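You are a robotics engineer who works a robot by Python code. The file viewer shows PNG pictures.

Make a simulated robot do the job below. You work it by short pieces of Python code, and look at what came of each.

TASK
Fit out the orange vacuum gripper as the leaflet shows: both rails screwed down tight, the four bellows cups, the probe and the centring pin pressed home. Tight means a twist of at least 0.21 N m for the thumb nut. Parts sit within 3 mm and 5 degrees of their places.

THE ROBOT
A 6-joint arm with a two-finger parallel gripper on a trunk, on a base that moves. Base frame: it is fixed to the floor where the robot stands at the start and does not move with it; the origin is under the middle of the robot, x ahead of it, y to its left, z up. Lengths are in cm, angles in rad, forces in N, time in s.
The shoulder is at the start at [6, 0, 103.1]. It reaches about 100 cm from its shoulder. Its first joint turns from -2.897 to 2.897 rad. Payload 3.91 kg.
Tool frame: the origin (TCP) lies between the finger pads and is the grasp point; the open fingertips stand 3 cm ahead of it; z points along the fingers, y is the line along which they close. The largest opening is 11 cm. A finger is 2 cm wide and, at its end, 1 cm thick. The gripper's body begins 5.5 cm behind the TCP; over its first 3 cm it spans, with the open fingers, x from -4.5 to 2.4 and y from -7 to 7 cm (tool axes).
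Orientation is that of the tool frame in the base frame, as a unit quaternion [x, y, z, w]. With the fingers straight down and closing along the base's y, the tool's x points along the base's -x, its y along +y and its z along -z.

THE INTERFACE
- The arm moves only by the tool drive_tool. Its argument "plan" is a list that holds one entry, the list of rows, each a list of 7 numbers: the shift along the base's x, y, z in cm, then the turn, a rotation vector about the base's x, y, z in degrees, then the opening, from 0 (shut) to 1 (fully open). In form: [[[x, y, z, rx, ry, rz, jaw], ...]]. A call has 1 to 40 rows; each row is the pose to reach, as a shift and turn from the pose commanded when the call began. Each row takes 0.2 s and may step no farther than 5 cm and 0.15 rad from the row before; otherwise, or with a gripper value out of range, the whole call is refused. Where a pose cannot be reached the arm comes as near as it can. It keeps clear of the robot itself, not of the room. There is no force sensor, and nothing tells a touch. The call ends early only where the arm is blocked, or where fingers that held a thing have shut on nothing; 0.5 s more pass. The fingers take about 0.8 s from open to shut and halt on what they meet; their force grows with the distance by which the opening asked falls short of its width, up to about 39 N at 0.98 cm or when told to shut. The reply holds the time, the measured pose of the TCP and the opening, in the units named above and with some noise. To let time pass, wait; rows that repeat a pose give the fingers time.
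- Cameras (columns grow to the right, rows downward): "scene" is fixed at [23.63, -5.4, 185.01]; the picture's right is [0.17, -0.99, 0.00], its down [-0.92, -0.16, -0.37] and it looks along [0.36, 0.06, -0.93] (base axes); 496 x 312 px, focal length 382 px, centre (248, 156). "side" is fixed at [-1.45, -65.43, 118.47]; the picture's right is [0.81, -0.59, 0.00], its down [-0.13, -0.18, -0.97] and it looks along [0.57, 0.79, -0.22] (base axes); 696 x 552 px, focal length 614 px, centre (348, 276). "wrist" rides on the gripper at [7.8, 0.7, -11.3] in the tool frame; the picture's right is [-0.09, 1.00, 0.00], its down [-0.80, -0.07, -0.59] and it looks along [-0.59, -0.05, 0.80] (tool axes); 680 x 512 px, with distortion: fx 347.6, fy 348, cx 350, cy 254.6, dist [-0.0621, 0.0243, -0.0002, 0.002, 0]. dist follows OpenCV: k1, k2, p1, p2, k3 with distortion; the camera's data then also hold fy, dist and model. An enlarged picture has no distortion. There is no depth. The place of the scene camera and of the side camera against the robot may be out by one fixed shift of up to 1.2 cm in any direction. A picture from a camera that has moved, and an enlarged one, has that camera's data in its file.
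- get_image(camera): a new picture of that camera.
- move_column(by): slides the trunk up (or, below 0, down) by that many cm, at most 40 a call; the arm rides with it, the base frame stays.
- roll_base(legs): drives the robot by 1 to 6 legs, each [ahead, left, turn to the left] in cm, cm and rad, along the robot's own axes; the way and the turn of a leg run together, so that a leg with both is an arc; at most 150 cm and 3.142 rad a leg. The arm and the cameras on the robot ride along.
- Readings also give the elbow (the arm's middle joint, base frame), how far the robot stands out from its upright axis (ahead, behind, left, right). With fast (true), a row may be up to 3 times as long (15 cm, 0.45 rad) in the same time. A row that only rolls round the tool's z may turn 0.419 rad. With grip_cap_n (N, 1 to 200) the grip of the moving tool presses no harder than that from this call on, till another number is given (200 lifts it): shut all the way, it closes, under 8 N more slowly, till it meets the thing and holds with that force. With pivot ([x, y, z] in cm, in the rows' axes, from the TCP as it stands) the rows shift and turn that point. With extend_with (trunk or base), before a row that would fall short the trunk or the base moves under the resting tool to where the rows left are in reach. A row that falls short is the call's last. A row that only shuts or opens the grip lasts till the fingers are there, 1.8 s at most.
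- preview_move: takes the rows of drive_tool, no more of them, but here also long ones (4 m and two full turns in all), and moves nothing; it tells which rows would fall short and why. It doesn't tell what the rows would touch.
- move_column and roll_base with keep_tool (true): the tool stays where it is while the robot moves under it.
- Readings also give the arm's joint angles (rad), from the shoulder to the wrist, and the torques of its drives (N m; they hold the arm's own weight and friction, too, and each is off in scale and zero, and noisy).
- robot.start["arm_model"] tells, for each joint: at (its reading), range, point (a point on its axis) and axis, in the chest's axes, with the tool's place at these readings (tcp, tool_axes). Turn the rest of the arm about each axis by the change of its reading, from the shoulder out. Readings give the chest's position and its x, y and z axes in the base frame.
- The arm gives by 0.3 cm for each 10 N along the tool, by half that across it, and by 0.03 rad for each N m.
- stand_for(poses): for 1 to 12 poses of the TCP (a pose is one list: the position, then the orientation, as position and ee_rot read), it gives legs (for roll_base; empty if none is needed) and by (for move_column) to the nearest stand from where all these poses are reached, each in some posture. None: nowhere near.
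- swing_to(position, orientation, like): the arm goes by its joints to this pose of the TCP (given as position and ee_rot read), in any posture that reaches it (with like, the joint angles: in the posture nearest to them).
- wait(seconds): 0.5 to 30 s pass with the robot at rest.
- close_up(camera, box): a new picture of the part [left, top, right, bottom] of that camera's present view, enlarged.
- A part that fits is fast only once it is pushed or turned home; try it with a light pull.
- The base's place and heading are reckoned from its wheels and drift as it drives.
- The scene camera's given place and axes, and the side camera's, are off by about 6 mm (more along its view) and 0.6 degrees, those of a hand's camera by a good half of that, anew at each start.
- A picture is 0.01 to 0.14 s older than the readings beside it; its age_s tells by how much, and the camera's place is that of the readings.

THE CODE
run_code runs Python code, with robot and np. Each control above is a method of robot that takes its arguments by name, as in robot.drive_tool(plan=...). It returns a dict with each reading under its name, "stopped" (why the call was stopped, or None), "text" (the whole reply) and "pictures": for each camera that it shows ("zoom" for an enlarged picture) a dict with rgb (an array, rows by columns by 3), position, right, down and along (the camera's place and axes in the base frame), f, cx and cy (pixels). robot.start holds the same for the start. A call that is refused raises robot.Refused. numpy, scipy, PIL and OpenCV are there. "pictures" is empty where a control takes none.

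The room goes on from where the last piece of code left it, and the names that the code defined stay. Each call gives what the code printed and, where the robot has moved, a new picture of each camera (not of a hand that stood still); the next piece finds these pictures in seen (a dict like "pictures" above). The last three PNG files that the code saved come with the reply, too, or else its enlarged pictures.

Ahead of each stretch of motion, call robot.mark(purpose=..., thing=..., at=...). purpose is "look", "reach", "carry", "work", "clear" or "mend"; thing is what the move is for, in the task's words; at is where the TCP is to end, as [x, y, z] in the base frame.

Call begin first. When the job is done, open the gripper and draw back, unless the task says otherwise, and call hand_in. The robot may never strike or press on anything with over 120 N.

Request:
begin()

```text
The code runs in /workdir/runs/start0.
time_s: 0.0
position: [18.25, 30.6, 116.11]
ee_rot: [0.0, 1.0, 0.0, -0.001]
opening: 10.98
joint angles: [-1.389, 0.051, 0.0, 1.651, 0.0, 1.44, 1.389]
joint torques: [-0.44, -7.83, 0.3, -9.41, -0.88, -0.02, 0.05]
elbow: [5.38, -2.75, 146.09]
trunk travel left (down, up): [-44.6, 9.4]
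robot x, y, heading: [0.11, -0.14, -0.004]
stands out: [28.0, 28.0, 37.6, 28.0]
chest position: [-0.0, 0.07, 103.11]
chest axes: [[1.0, 0.0, 0.0003], [0.0, 1.0, -0.0006], [-0.0003, 0.0006, 1.0]]
at 0 s; pictures: scene, wrist, side
```

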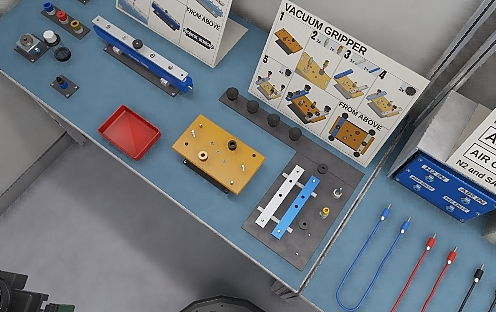

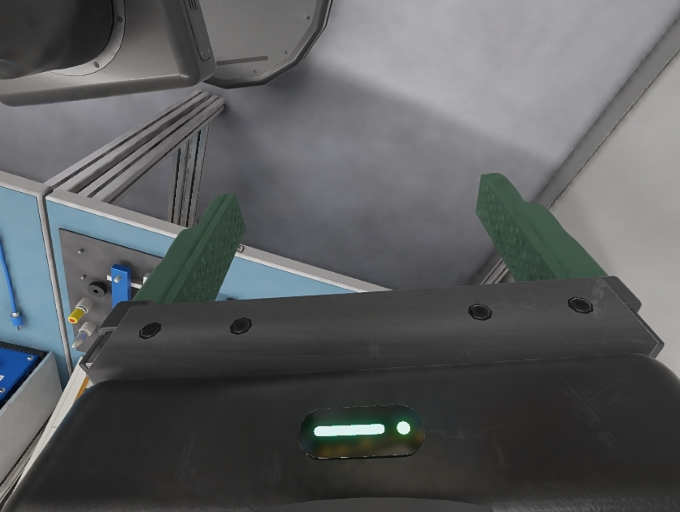

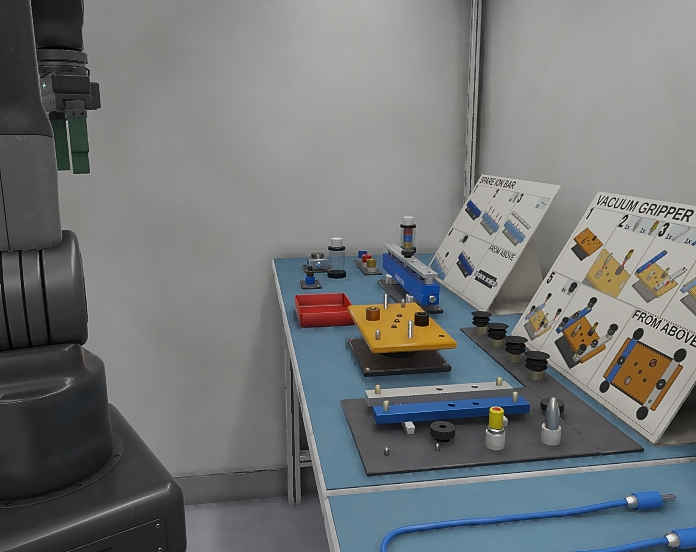

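```python
from PIL import Image
import json
print({k:v for k,v in robot.start.items() if k not in('pictures',)})
def cu(cam,box,name):
    r=robot.close_up(camera=cam,box=box)
    p=r['pictures']['zoom']
    Image.fromarray(p['rgb']).save(name+'.png')
    print(name,p['rgb'].shape,{k:v for k,v in p.items() if k!='rgb'})
    return p
z1=cu('scene',[245,0,435,170],'a')
z2=cu('side',[510,185,696,445],'b')
z3=cu('scene',[160,80,380,280],'c')
```

```text
{'stopped': None, 'text': 'time_s: 0.0\nposition: [18.25, 30.6, 116.11]\nee_rot: [0.0, 1.0, 0.0, -0.001]\nopening: 10.98\njoint angles: [-1.389, 0.051, 0.0, 1.651, 0.0, 1.44, 1.389]\njoint torques: [-0.44, -7.83, 0.3, -9.41, -0.88, -0.02, 0.05]\nelbow: [5.38, -2.75, 146.09]\ntrunk travel left (down, up): [-44.6, 9.4]\nrobot x, y, heading: [0.11, -0.14, -0.004]\nstands out: [28.0, 28.0, 37.6, 28.0]\nchest position: [-0.0, 0.07, 103.11]\nchest axes: [[1.0, 0.0, 0.0003], [0.0, 1.0, -0.0006], [-0.0003, 0.0006, 1.0]]', 'time_s': 0.0, 'position': [18.25, 30.6, 116.11], 'ee_rot': [0.0, 1.0, 0.0, -0.001], 'opening': 10.98, 'joint angles': [-1.389, 0.051, 0.0, 1.651, 0.0, 1.44, 1.389], 'joint torques': [-0.44, -7.83, 0.3, -9.41, -0.88, -0.02, 0.05], 'elbow': [5.38, -2.75, 146.09], 'trunk travel left (down, up)': [-44.6, 9.4], 'robot x, y, heading': [0.11, -0.14, -0.004], 'stands out': [28.0, 28.0, 37.6, 28.0], 'chest position': [-0.0, 0.07, 103.11], 'chest axes': [[1.0, 0.0, 0.0003], [0.0, 1.0, -0.0006], [-0.0003, 0.0006, 1.0]], 'arm_model': {'at': [-1.38946, 0.04992, 0.0, 1.65195, 0.0, 1.43972, 1.38946], 'range': [[-2.86234, 2.86234], [-1.46608, 2.05949], [0.0, 0.0], [0.03491, 2.6529], [-2.86234, 2.86234], [-2.00713, 2.00713], [-3.00197, 3.00197]], 'point': [[6.03, -0.05, -17.99], [6.03, -0.06, 0.01], [6.15, 0.56, 12.89], [5.53, -2.89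, 43.2], [7.47, 7.7, 36.75], [18.25, 30.4, 33.56], [18.25, 30.41, 26.56]], 'axis': [[-0.0003, 0.0006, -1.0], [-0.9836, 0.1803, 0.0004], [0.0, 0.0, 0.0], [-0.9836, 0.1803, 0.0004], [0.1787, 0.9753, -0.1302], [-0.9836, 0.1803, 0.0004], [-0.0002, 0.0007, -1.0]], 'slides': [False, False, False, False, False, False, False], 'tcp': [18.24, 30.42, 13.06], 'tool_axes': [[-1.0, 0.0, 0.0002], [0.0, 1.0, 0.0007], [-0.0002, 0.0007, -1.0]]}}
a (312, 496, 3) {'position': array([ 23.63,  -5.4 , 185.01]), 'right': array([ 0.1696, -0.9855,  0.    ]), 'down': array([-0.9169, -0.1578, -0.3667]), 'along': array([ 0.3614,  0.0622, -0.9303]), 'f': 700.6, 'cx': 79.2, 'cy': 286.3, 'age_s': 0.028}
b (552, 696, 3) {'position': array([ -1.45, -65.43, 118.47]), 'right': array([ 0.8095, -0.5872,  0.    ]), 'down': array([-0.1308, -0.1803, -0.9749]), 'along': array([ 0.5724,  0.7891, -0.2228]), 'f': 1303.7, 'cx': -42.8, 'cy': 193.2, 'age_s': 0.041}
c (312, 496, 3) {'position': array([ 23.63,  -5.4 , 185.01]), 'right': array([ 0.1696, -0.9855,  0.    ]), 'down': array([-0.9169, -0.1578, -0.3667]), 'along': array([ 0.3614,  0.0622, -0.9303]), 'f': 595.6, 'cx': 213.7, 'cy': 118.6, 'age_s': 0.028}
at 0 s; pictures: a.png, b.png, c.png
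```

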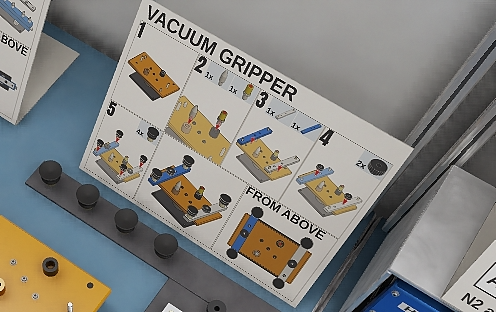

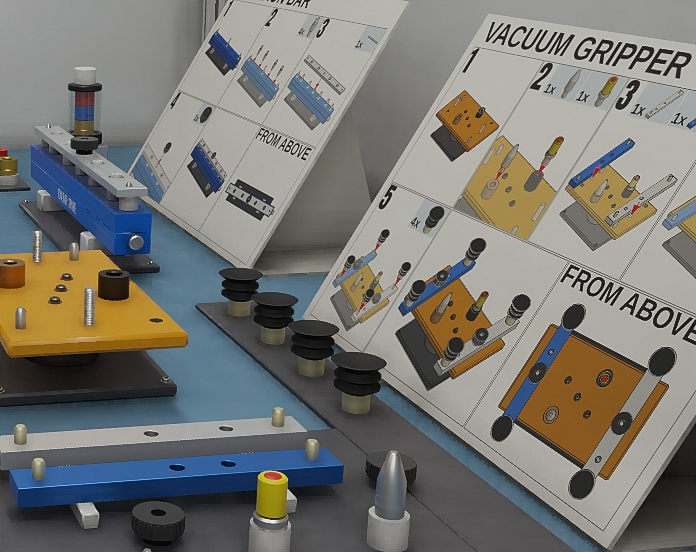

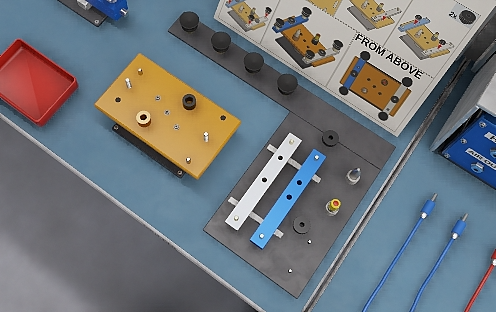

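```python
def cuc(cam,c,w,name,up=1):
    W,H={'scene':(496,312),'side':(696,552),'wrist':(680,512)}[cam]
    h=w*H/W
    box=[c[0]-w/2,c[1]-h/2,c[0]+w/2,c[1]+h/2]
    dx=max(0,-box[0])-max(0,box[2]-W); dy=max(0,-box[1])-max(0,box[3]-H)
    box=[box[0]+dx,box[1]+dy,box[2]+dx,box[3]+dy]
    r=robot.close_up(camera=cam,box=[float(b) for b in box])
    p=r['pictures']['zoom']
    im=Image.fromarray(p['rgb'])
    if up!=1: im=im.resize((im.width*up,im.height*up),Image.BICUBIC)
    if name: im.save(name+'.png')
    print(name,p['rgb'].shape,'f',p['f'],p['cx'],p['cy'])
    return p
cuc('scene',[306,48],83,'a',2)
cuc('scene',[368,90],83,'b',2)
cuc('scene',[352,130],83,'c',2)
```

```text
a (312, 496, 3) f 2281.4 -98.6 801.4
b (312, 496, 3) f 2281.4 -469.1 550.4
c (312, 496, 3) f 2281.4 -373.5 311.4
at 0 s; pictures: a.png, b.png, c.png
```

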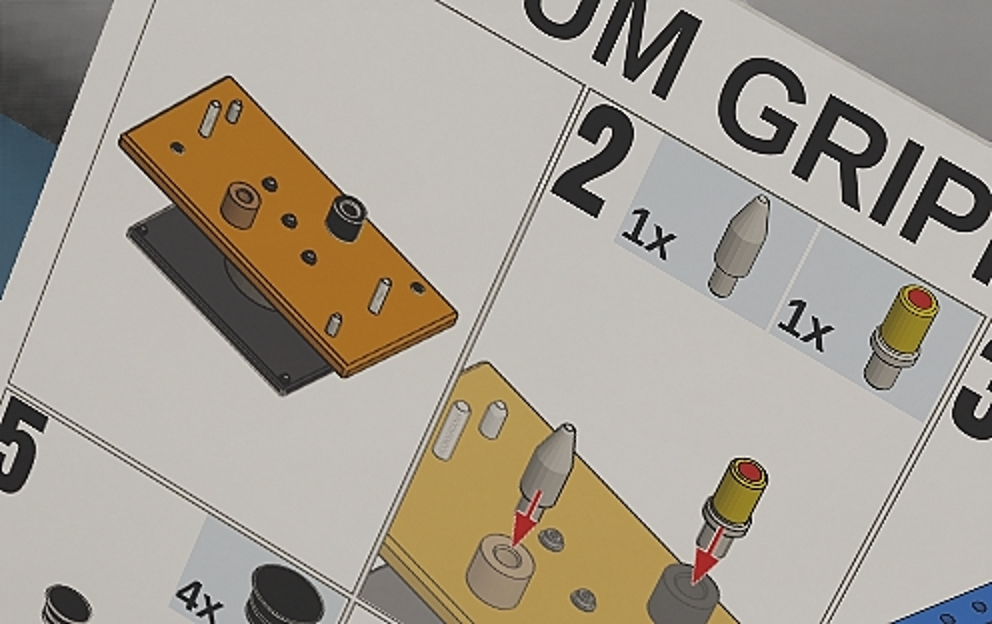

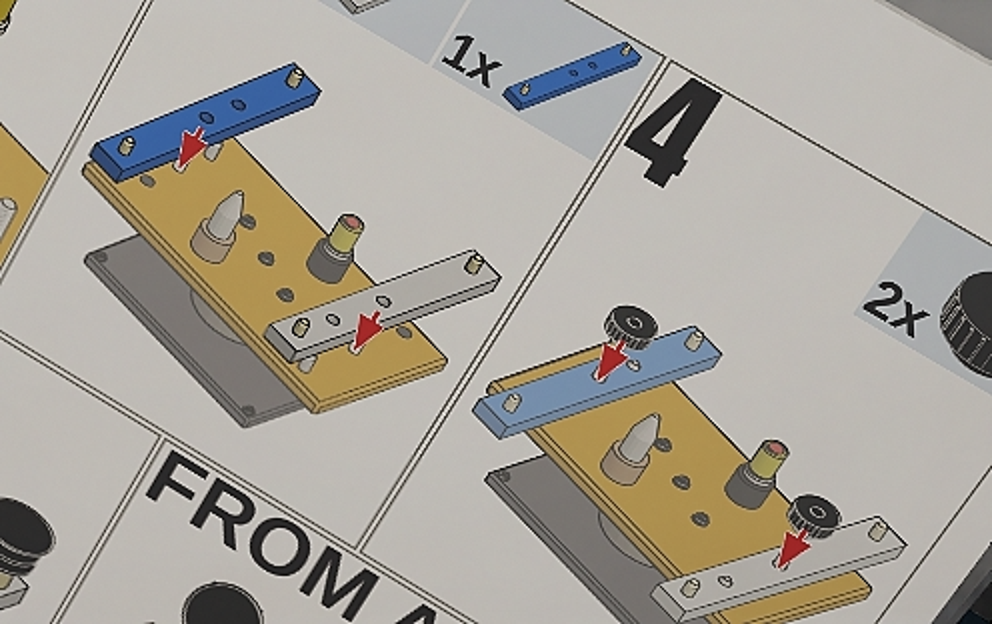

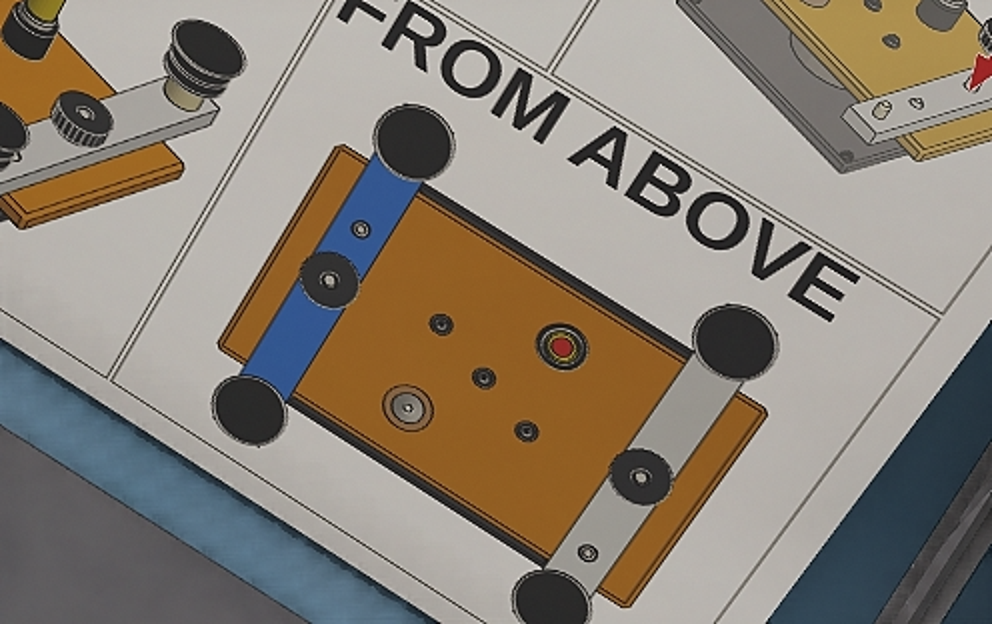

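```python
cuc('side',[635,258],122,'a')
cuc('side',[640,375],116,'b')
cuc('side',[572,325],116,'c')
```

```text
a (552, 696, 3) f 3501.8 -1288.5 378.6
b (552, 696, 3) f 3684.5 -1392.0 -318.0
c (552, 696, 3) f 3684.5 -996.0 -18.0
at 0 s; pictures: a.png, b.png, c.png
```

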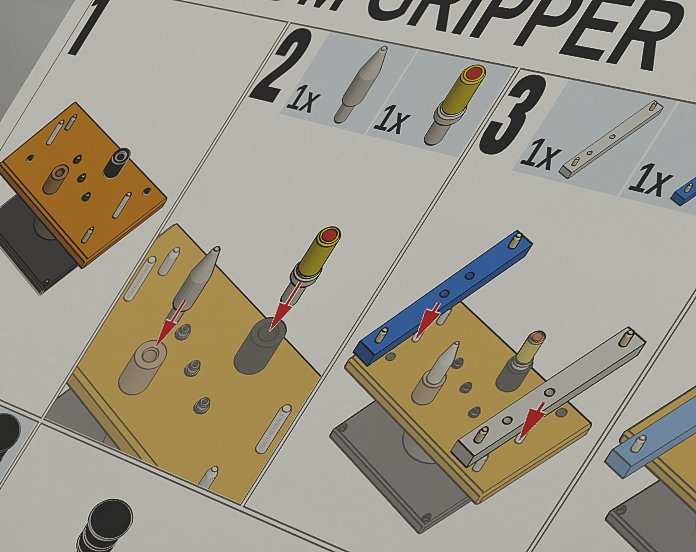

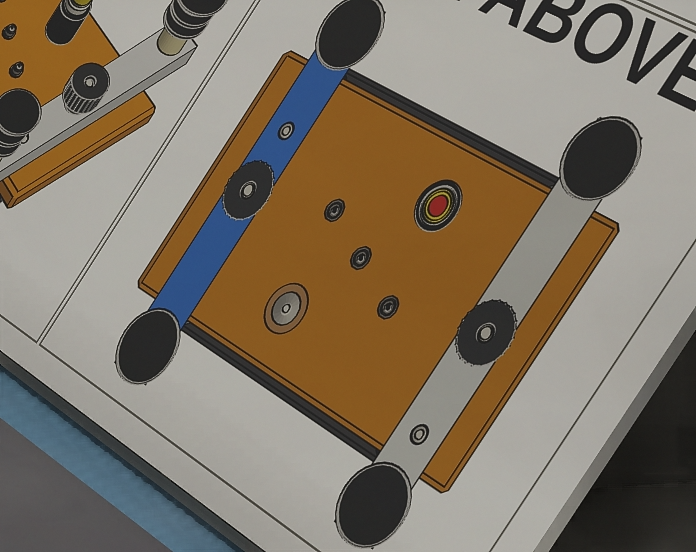

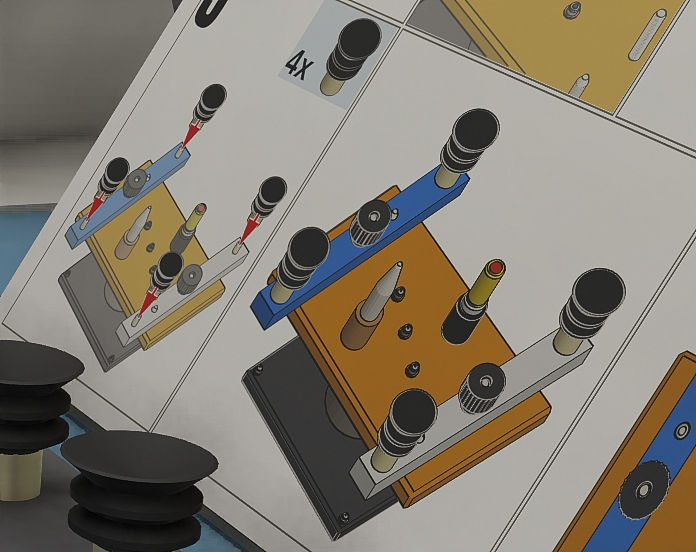

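```python
S1=cuc('scene',[218,155],110,'a',2)
S2=cuc('scene',[295,203],135,'b',2)
S3=cuc('scene',[263,113],100,'c',2)
```

```text
a (312, 496, 3) f 1721.2 383.3 160.5
b (312, 496, 3) f 1401.3 75.5 -16.5
c (312, 496, 3) f 1890.6 173.7 369.0
at 0 s; pictures: a.png, b.png, c.png
```

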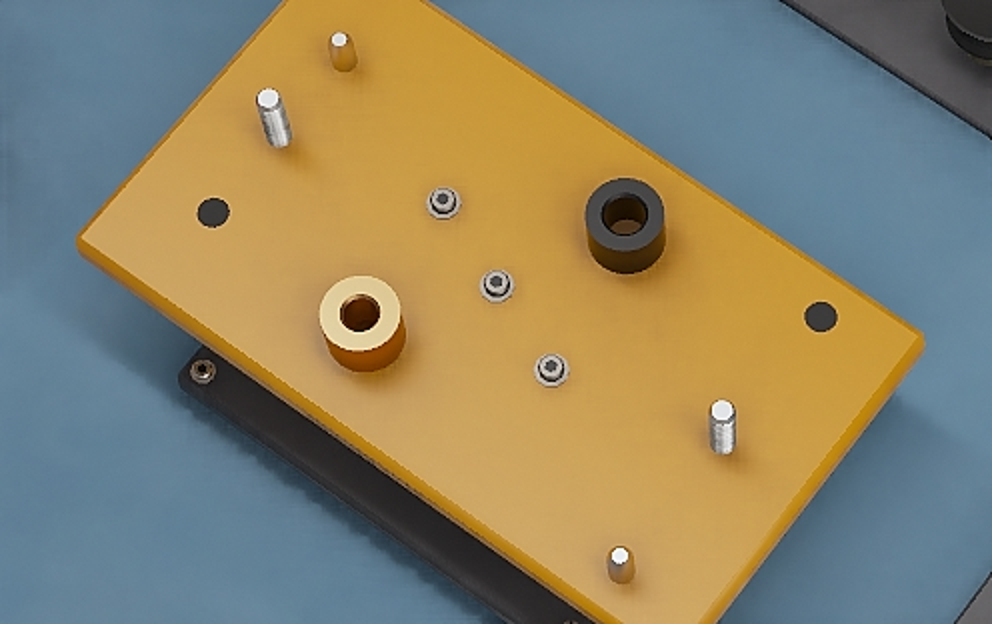

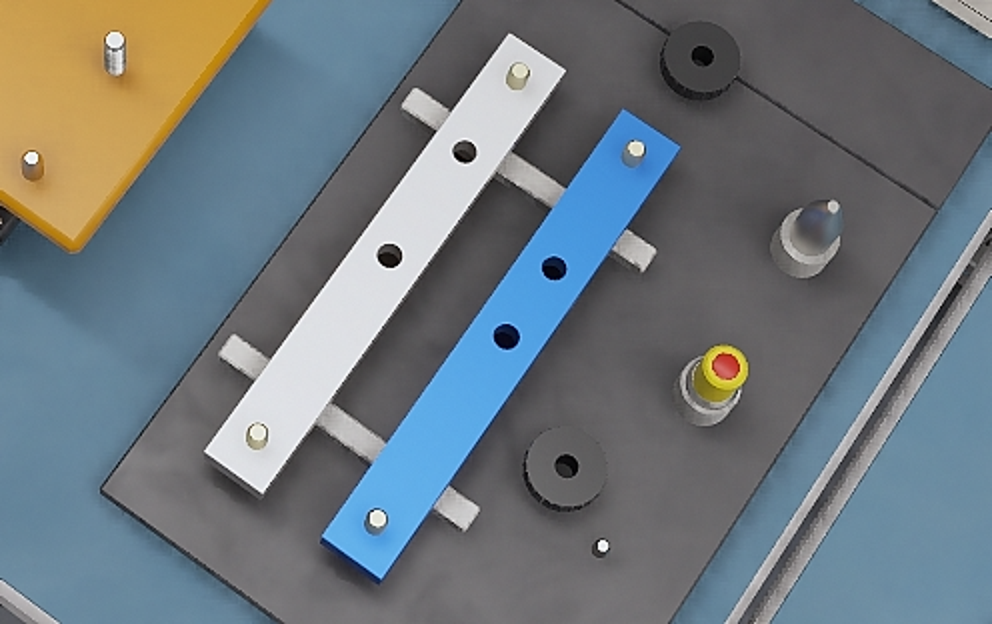

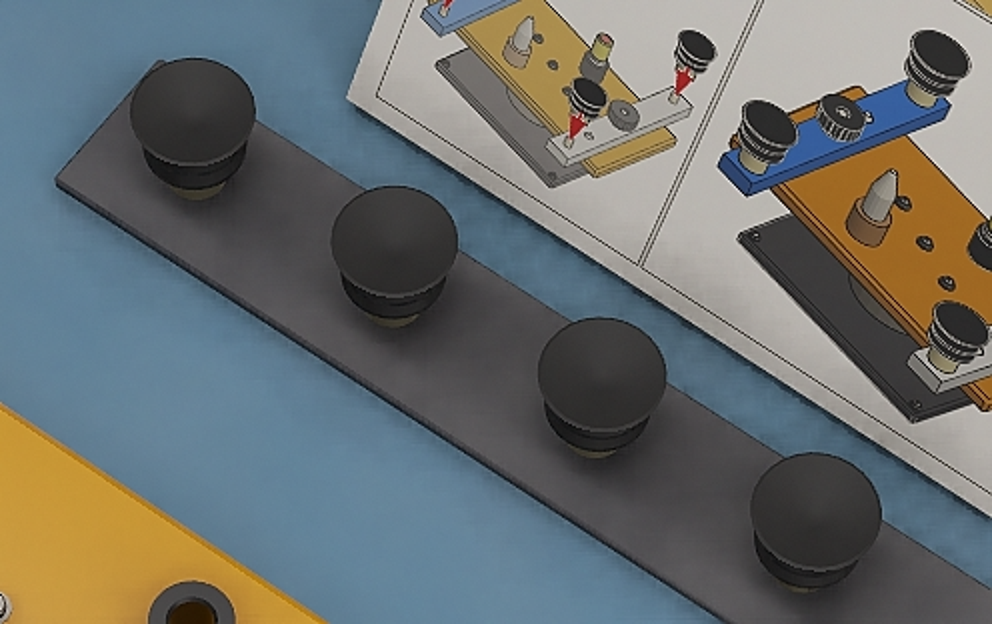

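```python
D1=cuc('side',[402,330],125,'a',2)
D2=cuc('side',[465,420],220,'b',2)
D3=cuc('side',[510,350],116,'c',2)
```

```text
a (552, 696, 3) f 3417.1 47.5 -24.5
b (552, 696, 3) f 1942.7 -22.1 -179.6
c (552, 696, 3) f 3684.5 -624.0 -168.0
at 0 s; pictures: a.png, b.png, c.png
```

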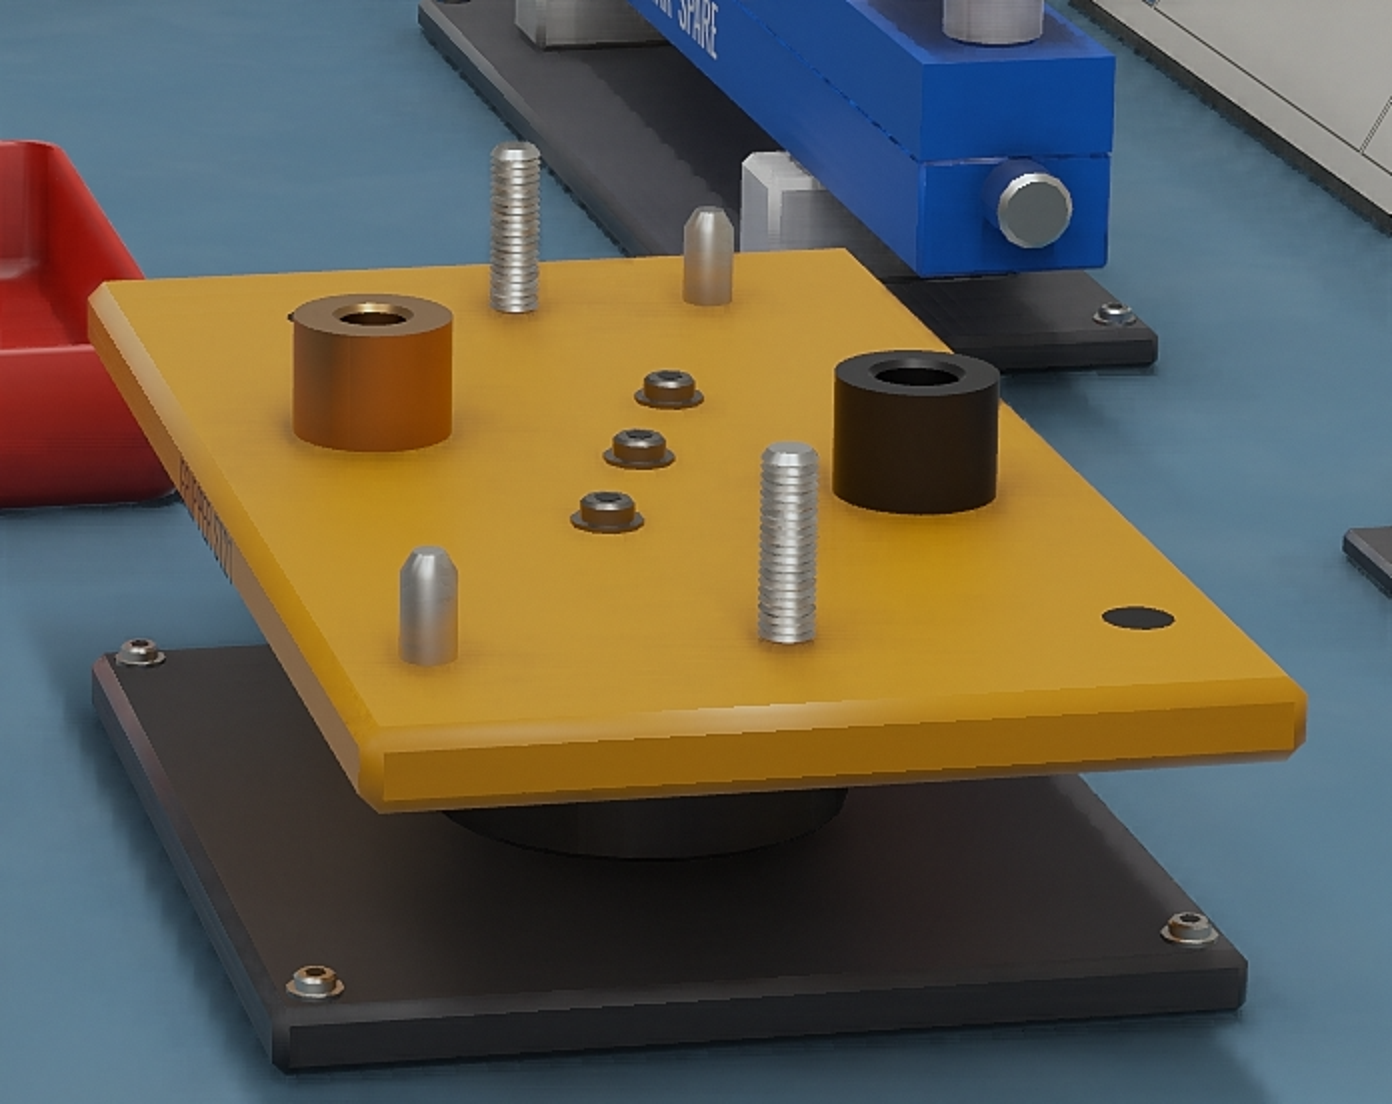

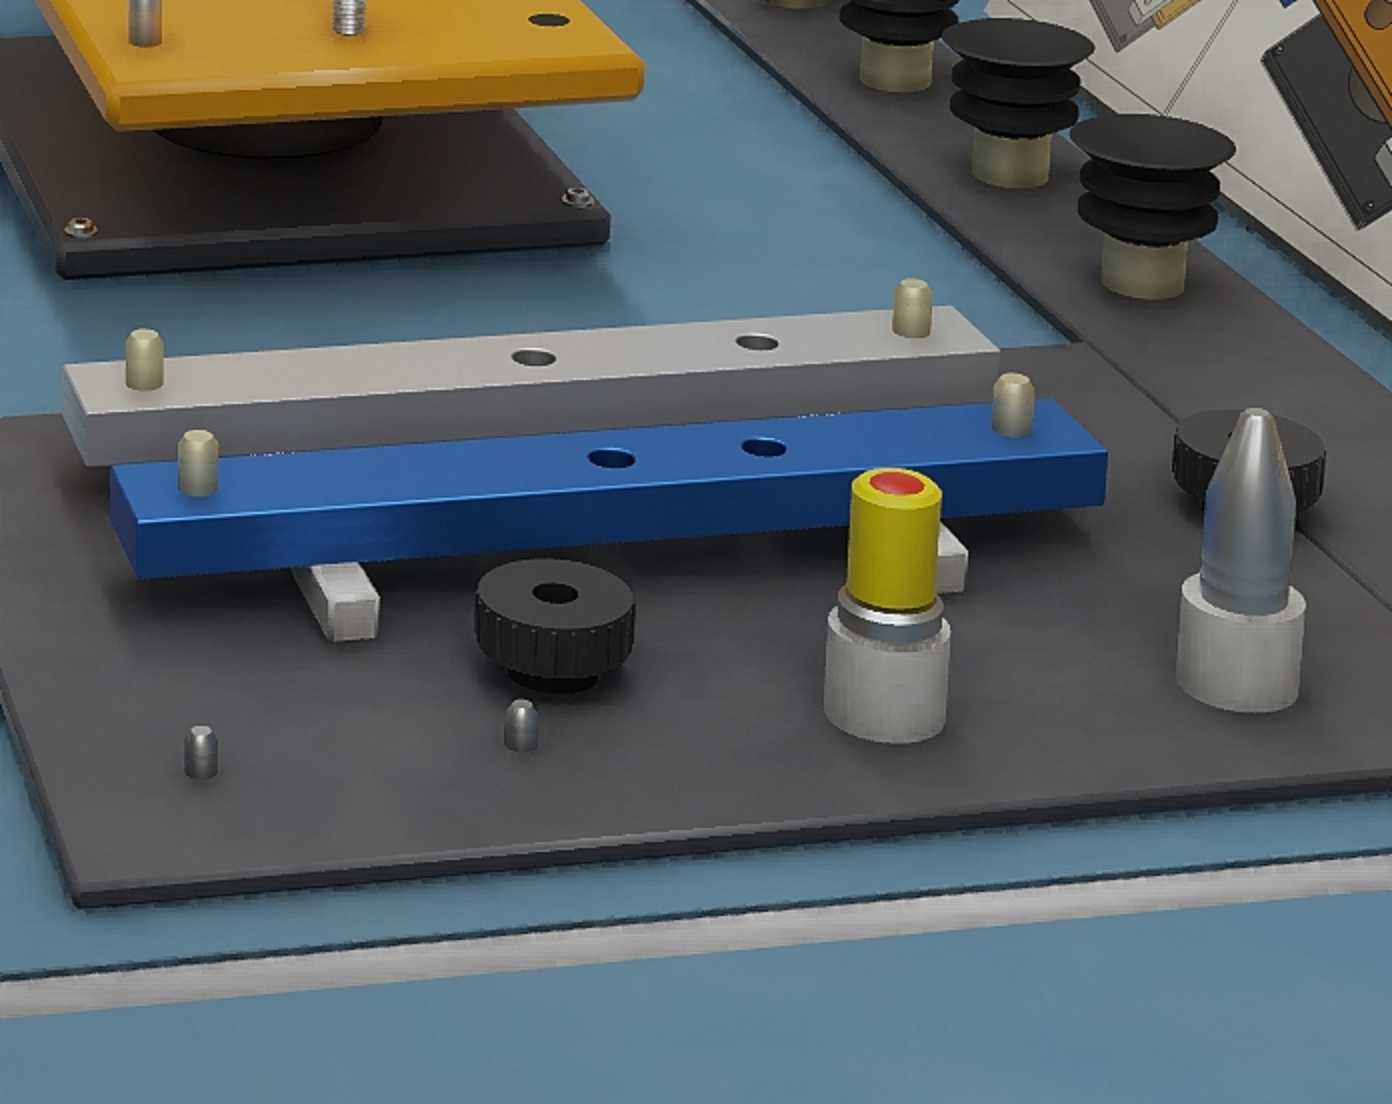

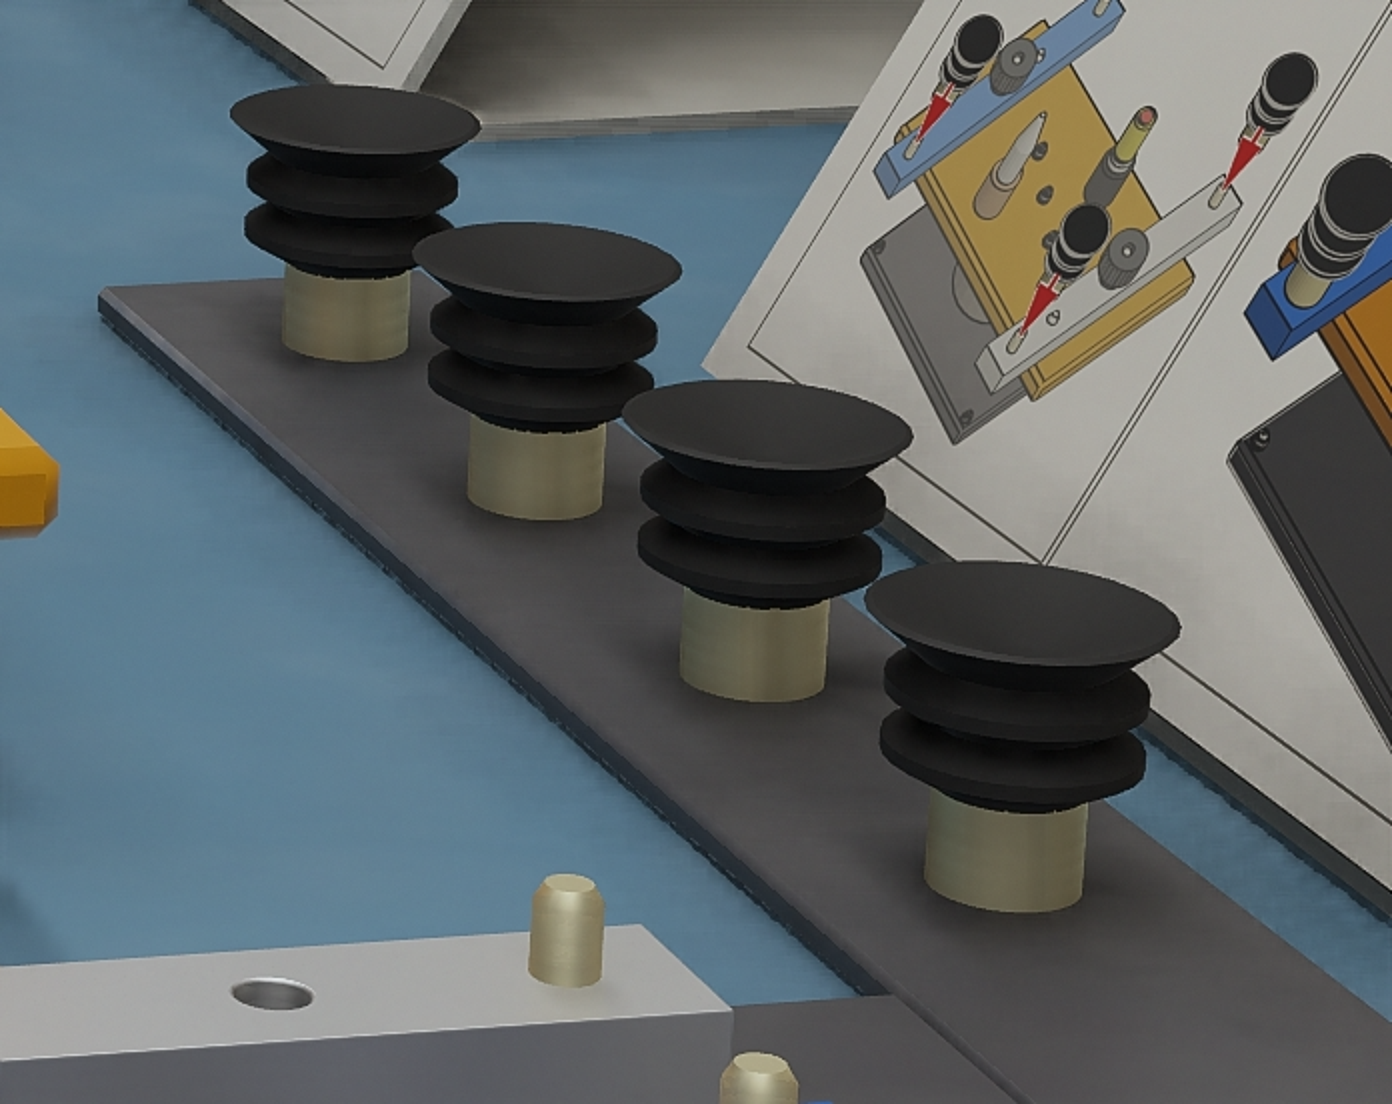

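```python
from scipy.spatial.transform import Rotation as Rot
from scipy.optimize import least_squares
import cv2
np.set_printoptions(precision=3,suppress=True,linewidth=160)
def ray(p,u,v,up=1):
    u/=up; v/=up
    d=np.array(p['along'])+np.array(p['right'])*(u-p['cx'])/p['f']+np.array(p['down'])*(v-p['cy'])/p['f']
    return np.array(p['position'],float),d/np.linalg.norm(d)
def proj(p,X,up=1):
    d=np.array(X,float)-np.array(p['position'])
    z=d@np.array(p['along'])
    return np.stack([p['cx']+p['f']*(d@np.array(p['right']))/z,p['cy']+p['f']*(d@np.array(p['down']))/z],-1)*up
def tri(rays):
    A=np.zeros((3,3));b=np.zeros(3)
    for o,d in rays:
        M=np.eye(3)-np.outer(d,d);A+=M;b+=M@o
    X=np.linalg.solve(A,b)
    return X,[np.linalg.norm(np.cross(X-o,d)) for o,d in rays]
def onz(p,u,v,z,up=1):
    o,d=ray(p,u,v,up); return o+d*(z-o[2])/d[2]
F={'studL':(S1,268,98,D1,515,147),'dowL':(S1,339,39,D1,709,209),'bronze':(S1,360,313,D1,373,314),'black':(S1,625,214,D1,917,373),
'studR':(S1,722,411,D1,790,449),'dowR':(S1,619,555,D1,429,550),'sc1':(S1,442,200,D1,670,375),'sc2':(S1,496,282,D1,639,435),'sc3':(S1,550,367,D1,608,497),'dotR':(S1,821,316,D1,1138,617),
'wS1':(S2,257,433,D2,144,334),'wH0':(S2,389,255,D2,533,357),'wH1':(S2,464,151,D2,757,342),'wS2':(S2,519,72,D2,913,283),
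'bS1':(S2,377,519,D2,198,435),'bH0':(S2,506,336,D2,611,458),'bH1':(S2,553,268,D2,763,447),'bS2':(S2,636,149,D2,1014,378),
'nut1':(S2,566,465,D2,555,592),'nut2':(S2,702,56,D2,1249,437),'probe':(S2,726,366,D2,897,482),'pin':(S2,832,206,D2,1255,412),'peg':(S2,602,546,D2,521,704),
'cup1':(S3,193,111,D3,355,119),'cup2':(S3,394,241,D3,547,261),'cup3':(S3,602,374,D3,767,424),'cup4':(S3,816,511,D3,1022,613)}
P0={}
for k,(a,u,v,b,u2,v2) in F.items():
    X,e=tri([ray(a,u,v,2),ray(b,u2,v2,2)]);P0[k]=X
    print(k,X,np.round(e,2))
for a,b in [('studL','dowL'),('studR','dowR'),('studL','studR'),('wH0','wH1'),('bH0','bH1'),('wS1','wS2'),('bS1','bS2'),('cup1','cup4')]:
    d=P0[b]-P0[a];print(a,b,np.linalg.norm(d[:2]),np.degrees(np.arctan2(d[1],d[0])))
```

```text
studL [65.377 16.522 90.983] [0.74 0.74]
dowL [68.221 15.076 89.813] [0.75 0.75]
bronze [59.318 12.47  90.177] [0.74 0.74]
black [63.762  5.294 90.174] [0.72 0.72]
studR [57.715  1.269 91.118] [0.7 0.7]
dowR [53.277  3.538 89.952] [0.71 0.71]
sc1 [63.925 11.032 88.748] [0.77 0.77]
sc2 [61.524  8.89  88.758] [0.74 0.74]
sc3 [59.101  6.744 88.791] [0.75 0.75]
dotR [62.176 -0.963 88.446] [0.71 0.71]
wS1 [45.708 -5.926 86.154] [0.71 0.71]
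wH0 [53.293 -9.727 85.024] [0.7 0.7]
wH1 [ 57.753 -11.963  85.005] [0.71 0.71]
wS2 [ 60.799 -13.547  86.135] [0.72 0.72]
bS1 [ 43.377 -10.56   86.211] [0.69 0.69]
bH0 [ 50.963 -14.355  85.065] [0.69 0.69]
bH1 [ 53.805 -15.769  85.051] [0.7 0.7]
bS2 [ 58.49  -18.172  86.174] [0.7 0.7]
nut1 [ 46.748 -17.107  84.52 ] [0.67 0.67]
nut2 [ 63.201 -20.487  84.472] [0.7 0.7]
probe [ 50.496 -21.97   87.555] [0.66 0.66]
pin [ 56.723 -25.051  88.391] [0.65 0.65]
peg [ 44.242 -18.81   83.738] [0.68 0.68]
cup1 [81.888  8.743 86.172] [0.78 0.78]
cup2 [78.494  2.034 86.227] [0.78 0.78]
cup3 [75.118 -4.683 86.284] [0.75 0.75]
cup4 [ 71.75  -11.392  86.333] [0.73 0.73]
studL dowL 3.189695708040068 -26.951335725469253
studR dowR 4.983742291337579 152.92424503928822
studL studR 17.069148680190626 -116.67285993580764
wH0 wH1 4.98915590878698 -26.624506282670392
bH0 bH1 3.17489708948561 -26.463856099495686
wS1 wS2 16.90645378481112 -26.794192034909795
bS1 bS2 16.921732043263944 -26.73422258203427
cup1 cup4 22.54357788554559 -116.72491991043185
at 0 s; pictures: none, as the robot has not moved
```

```python
G0=cuc('side',[75,130],130,'a',1)
r=robot.get_image(camera='wrist')
print({k:v for k,v in r.items() if k not in('pictures',)})
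print({k:v for k,v in r['pictures']['wrist'].items() if k!='rgb'})
W0a=cuc('wrist',[210,240],170,'b',1)
W0b=cuc('wrist',[520,220],170,'c',1)
print({k:v for k,v in W0a.items() if k!='rgb'})
print([m for m in dir(robot) if not m.startswith('_')])
```

```text
a (552, 696, 3) f 3284.6 1808.2 1056.9
{'stopped': None, 'text': 'taken', 'taken': ''}
{'position': array([ 10.31,  31.12, 127.53]), 'right': array([0.088, 0.996, 0.   ]), 'down': array([ 0.8  , -0.07 ,  0.596]), 'along': array([ 0.594, -0.052, -0.803]), 'f': 347.6, 'cx': 350.0, 'cy': 254.6, 'fy': 348.0, 'dist': array([-0.062,  0.024, -0.   ,  0.002,  0.   ]), 'model': 'radial', 'age_s': 0.02}
b (513, 680, 3) f 1339.0 892.2 314.3
c (513, 680, 3) f 1340.4 -328.7 393.3
{'position': array([ 10.31,  31.12, 127.53]), 'right': array([0.088, 0.996, 0.   ]), 'down': array([ 0.8  , -0.07 ,  0.596]), 'along': array([ 0.594, -0.052, -0.803]), 'f': 1339.0, 'cx': 892.2, 'cy': 314.3, 'age_s': 0.02}
['Refused', 'start']
at 0 s; pictures: a.png, b.png, c.png
```

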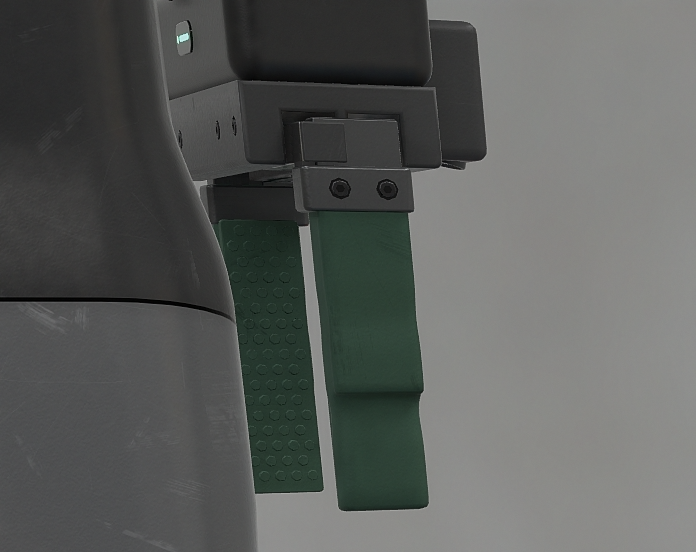

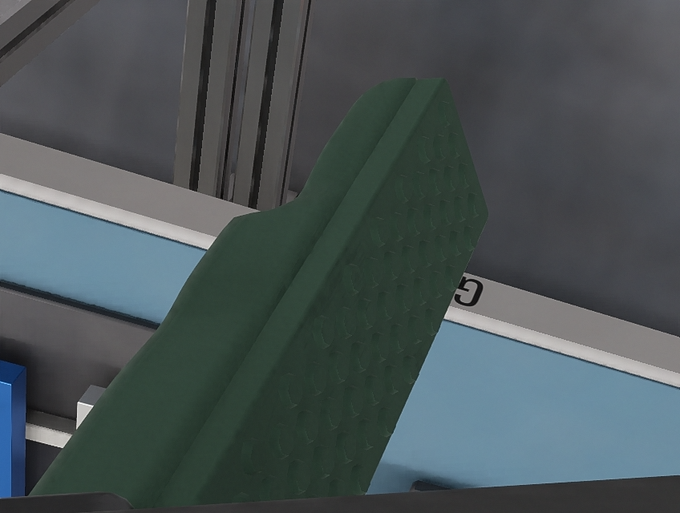

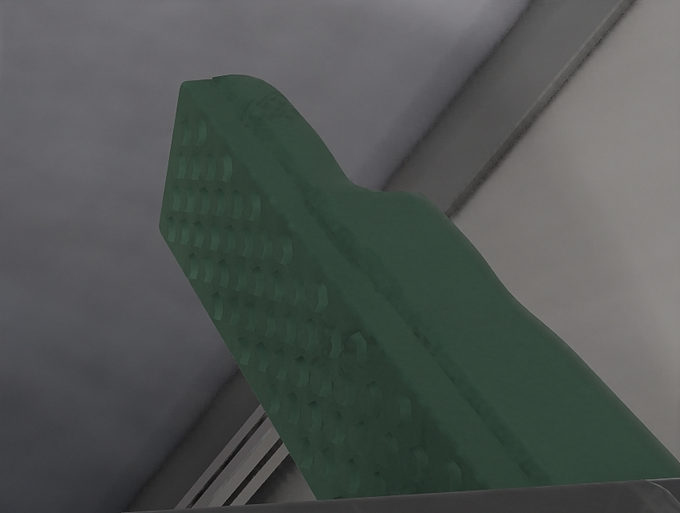

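```python
st=robot.start
Rt=Rot.from_quat(st['ee_rot']).as_matrix(); pt=np.array(st['position'])
for sy in(-1,1):
  for sx in (1,-1):
    X=pt+Rt@np.array([sx*1,sy*5.5,3])
    print(sx,sy,proj(W0a if sy<0 else W0b,X),proj(G0,X))
print(repr(W0a['right']), [float(x) for x in W0a['along']],[float(x) for x in W0a['position']])
for i in range(4):
    r=robot.get_image(camera='wrist');p=r['pictures']['wrist'];print(list(map(float,p['position'])),list(map(float,p['along'])))
print(Rt.T@(W0a['position']-pt))
TH=np.radians(-26.7)
U=np.array([np.cos(TH),np.sin(TH),0]);V=np.array([-np.sin(TH),np.cos(TH),0]);Z=np.array([0,0,1.])
R0=Rot.from_quat([0,1,0,0])
def Ry(yaw): return Rot.from_euler('z',yaw,degrees=True)*R0
C=(P0['studL']+P0['studR'])/2
for k in P0: d=P0[k]-C; print(k,round(d@U,2),round(d@V,2),round(P0[k][2],2))
poses=[list(P0[k]+[0,0,dz])+list(Ry(-26.7).as_quat()) for k in ['cup1','pin','nut1','studL','nut2'] for dz in (0,15)]
print(robot.stand_for(poses=[[float(x) for x in p] for p in poses])['text'])
```

```text
1 -1 [441.299  94.561] [309.347 523.039]
-1 -1 [486.168 234.129] [392.623 520.26 ]
1 1 [154.752  97.987] [220.166 502.603]
-1 1 [134.237 247.924] [296.78  500.334]
array([0.088, 0.996, 0.   ]) [0.594, -0.0522, -0.8028] [10.31, 31.12, 127.53]
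[10.31, 31.12, 127.53] [0.594, -0.0522, -0.8028]
[10.31, 31.12, 127.53] [0.594, -0.0522, -0.8028]
[10.31, 31.12, 127.53] [0.594, -0.0522, -0.8028]
[10.31, 31.12, 127.53] [0.594, -0.0522, -0.8028]
[  7.963   0.52  -11.404]
studL -0.0 8.53 90.98
dowL 3.19 8.52 89.81
bronze -3.6 2.19 90.18
black 3.6 -2.22 90.17
studR 0.0 -8.53 91.12
dowR -4.98 -8.5 89.95
sc1 1.17 2.98 88.75
sc2 -0.02 -0.01 88.76
sc3 -1.22 -3.02 88.79
dotR 4.99 -8.52 88.45
wS1 -7.49 -20.36 86.15
wH0 0.99 -20.35 85.02
wH1 5.98 -20.34 85.0
wS2 9.42 -20.39 86.13
bS1 -7.49 -25.54 86.21
bH0 0.99 -25.53 85.07
bH1 4.17 -25.51 85.05
bS2 9.43 -25.55 86.17
nut1 -1.54 -29.88 84.52
nut2 14.68 -25.51 84.47
probe 4.0 -32.54 87.56
pin 10.94 -32.49 88.39
peg -3.01 -32.53 83.74
cup1 18.24 9.0 86.17
cup2 18.22 1.48 86.23
cup3 18.23 -6.03 86.28
cup4 18.23 -13.54 86.33
legs: [[15.0, 15.0, 0.0]]
by: 0.0
at 0 s; pictures: scene, wrist, side
```

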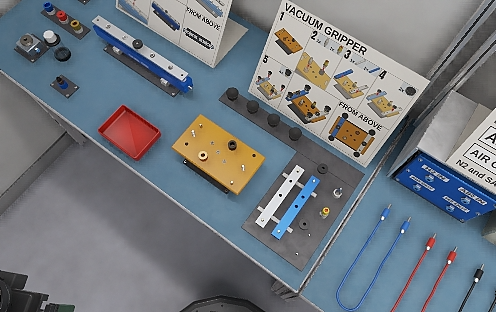

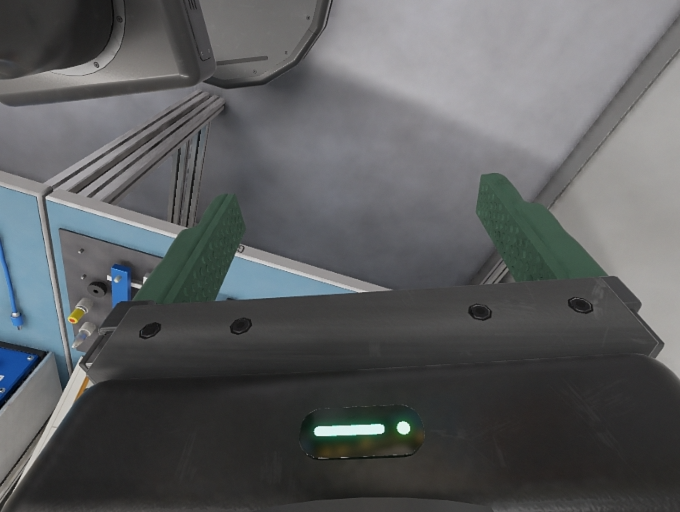

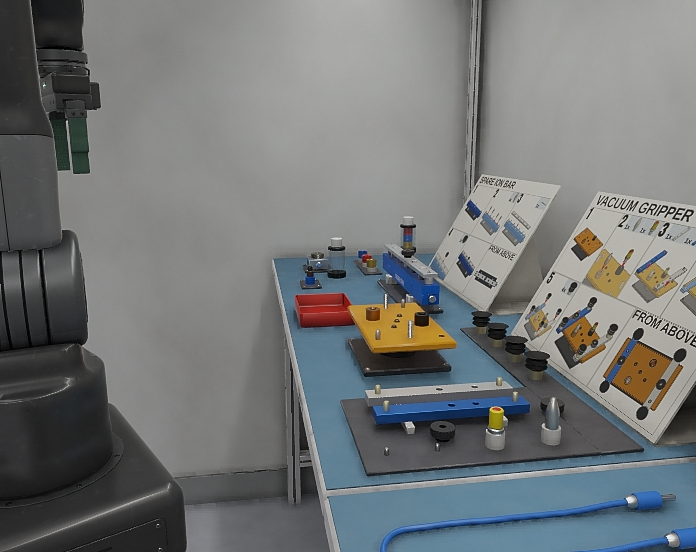

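```python
p_cmd=np.array([18.2,30.45,116.2]); R_cmd=R0
def prev(targets):
    rows=[[float(x) for x in list(np.array(p)-p_cmd)+list((R*R_cmd.inv()).as_rotvec(degrees=True))+[1]] for p,R in targets]
    return robot.preview_move(plan=[rows])
for k,dz in [('pin',12),('pin',1),('nut1',1),('studL',12),('cup1',0),('cup1',4),('cup1',8),('cup1',12),('cup2',10)]:
    print(k,dz,prev([(C+[0,0,15],Ry(-26.7)),(P0[k]+[0,0,dz],Ry(-26.7))])['text'])
```

```text
pin 12 every row is in reach
pin 1 every row is in reach
nut1 1 every row is in reach
studL 12 every row is in reach
cup1 0 every row is in reach
cup1 4 every row is in reach
cup1 8 every row is in reach
cup1 12 every row is in reach
cup2 10 every row is in reach
at 0 s; pictures: scene, wrist, side
```

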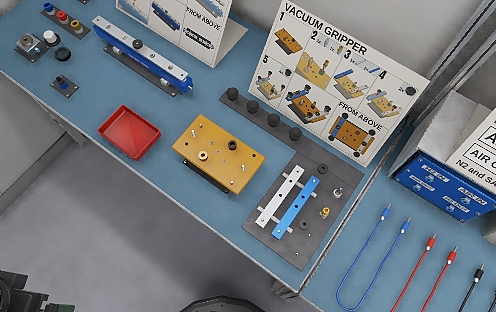

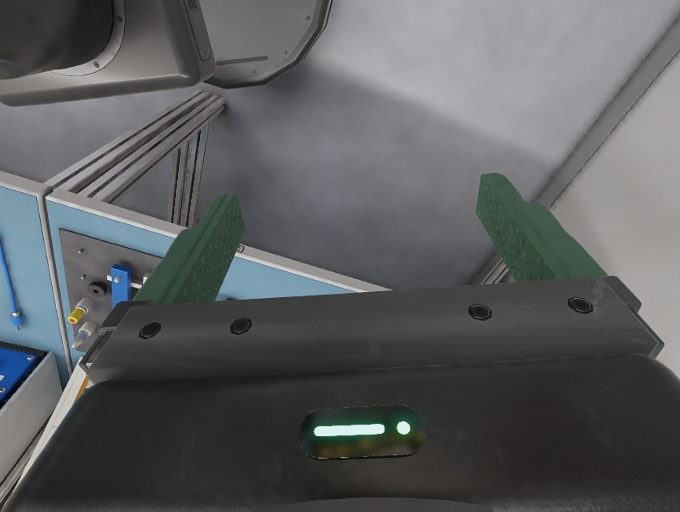

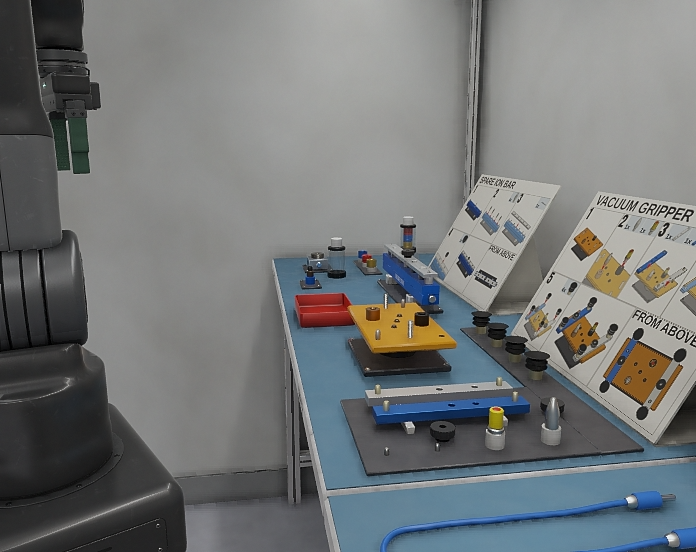

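```python
D4=cuc('side',[522,425],116,'a',2)
D5=cuc('side',[420,415],116,'b',2)
L1=cuc('side',[645,232],116,None)
Image.fromarray(L1['rgb'][150:400,220:520]).resize((1200,1000),Image.BICUBIC).save('c.png')
for k in ['pin','probe','nut1','studR','cup4','bronze']:
    z=(P0[k]-D4['position'])@D4['along']; print(k,z,z/D4['f']/2, z/D1['f']/2)
```

```text
a (552, 696, 3) f 3684.5 -696.0 -618.0
b (552, 696, 3) f 3684.5 -84.0 -558.0
None (552, 696, 3) f 3684.5 -1392.0 540.0
pin 71.8626395075329 0.00975202056012117 0.010515150201564617
probe 70.915804640781 0.009623531638048717 0.01037660657293919
nut1 73.28396474206191 0.009944899544315634 0.010723122639381627
studR 92.59243130190664 0.012565128416597455 0.013548393564997607
cup4 91.70076936821172 0.012444126661448191 0.013417923000235832
bronze 102.55856445936881 0.013917568796223207 0.01500666712407726
at 0 s; pictures: a.png, b.png, c.png
```

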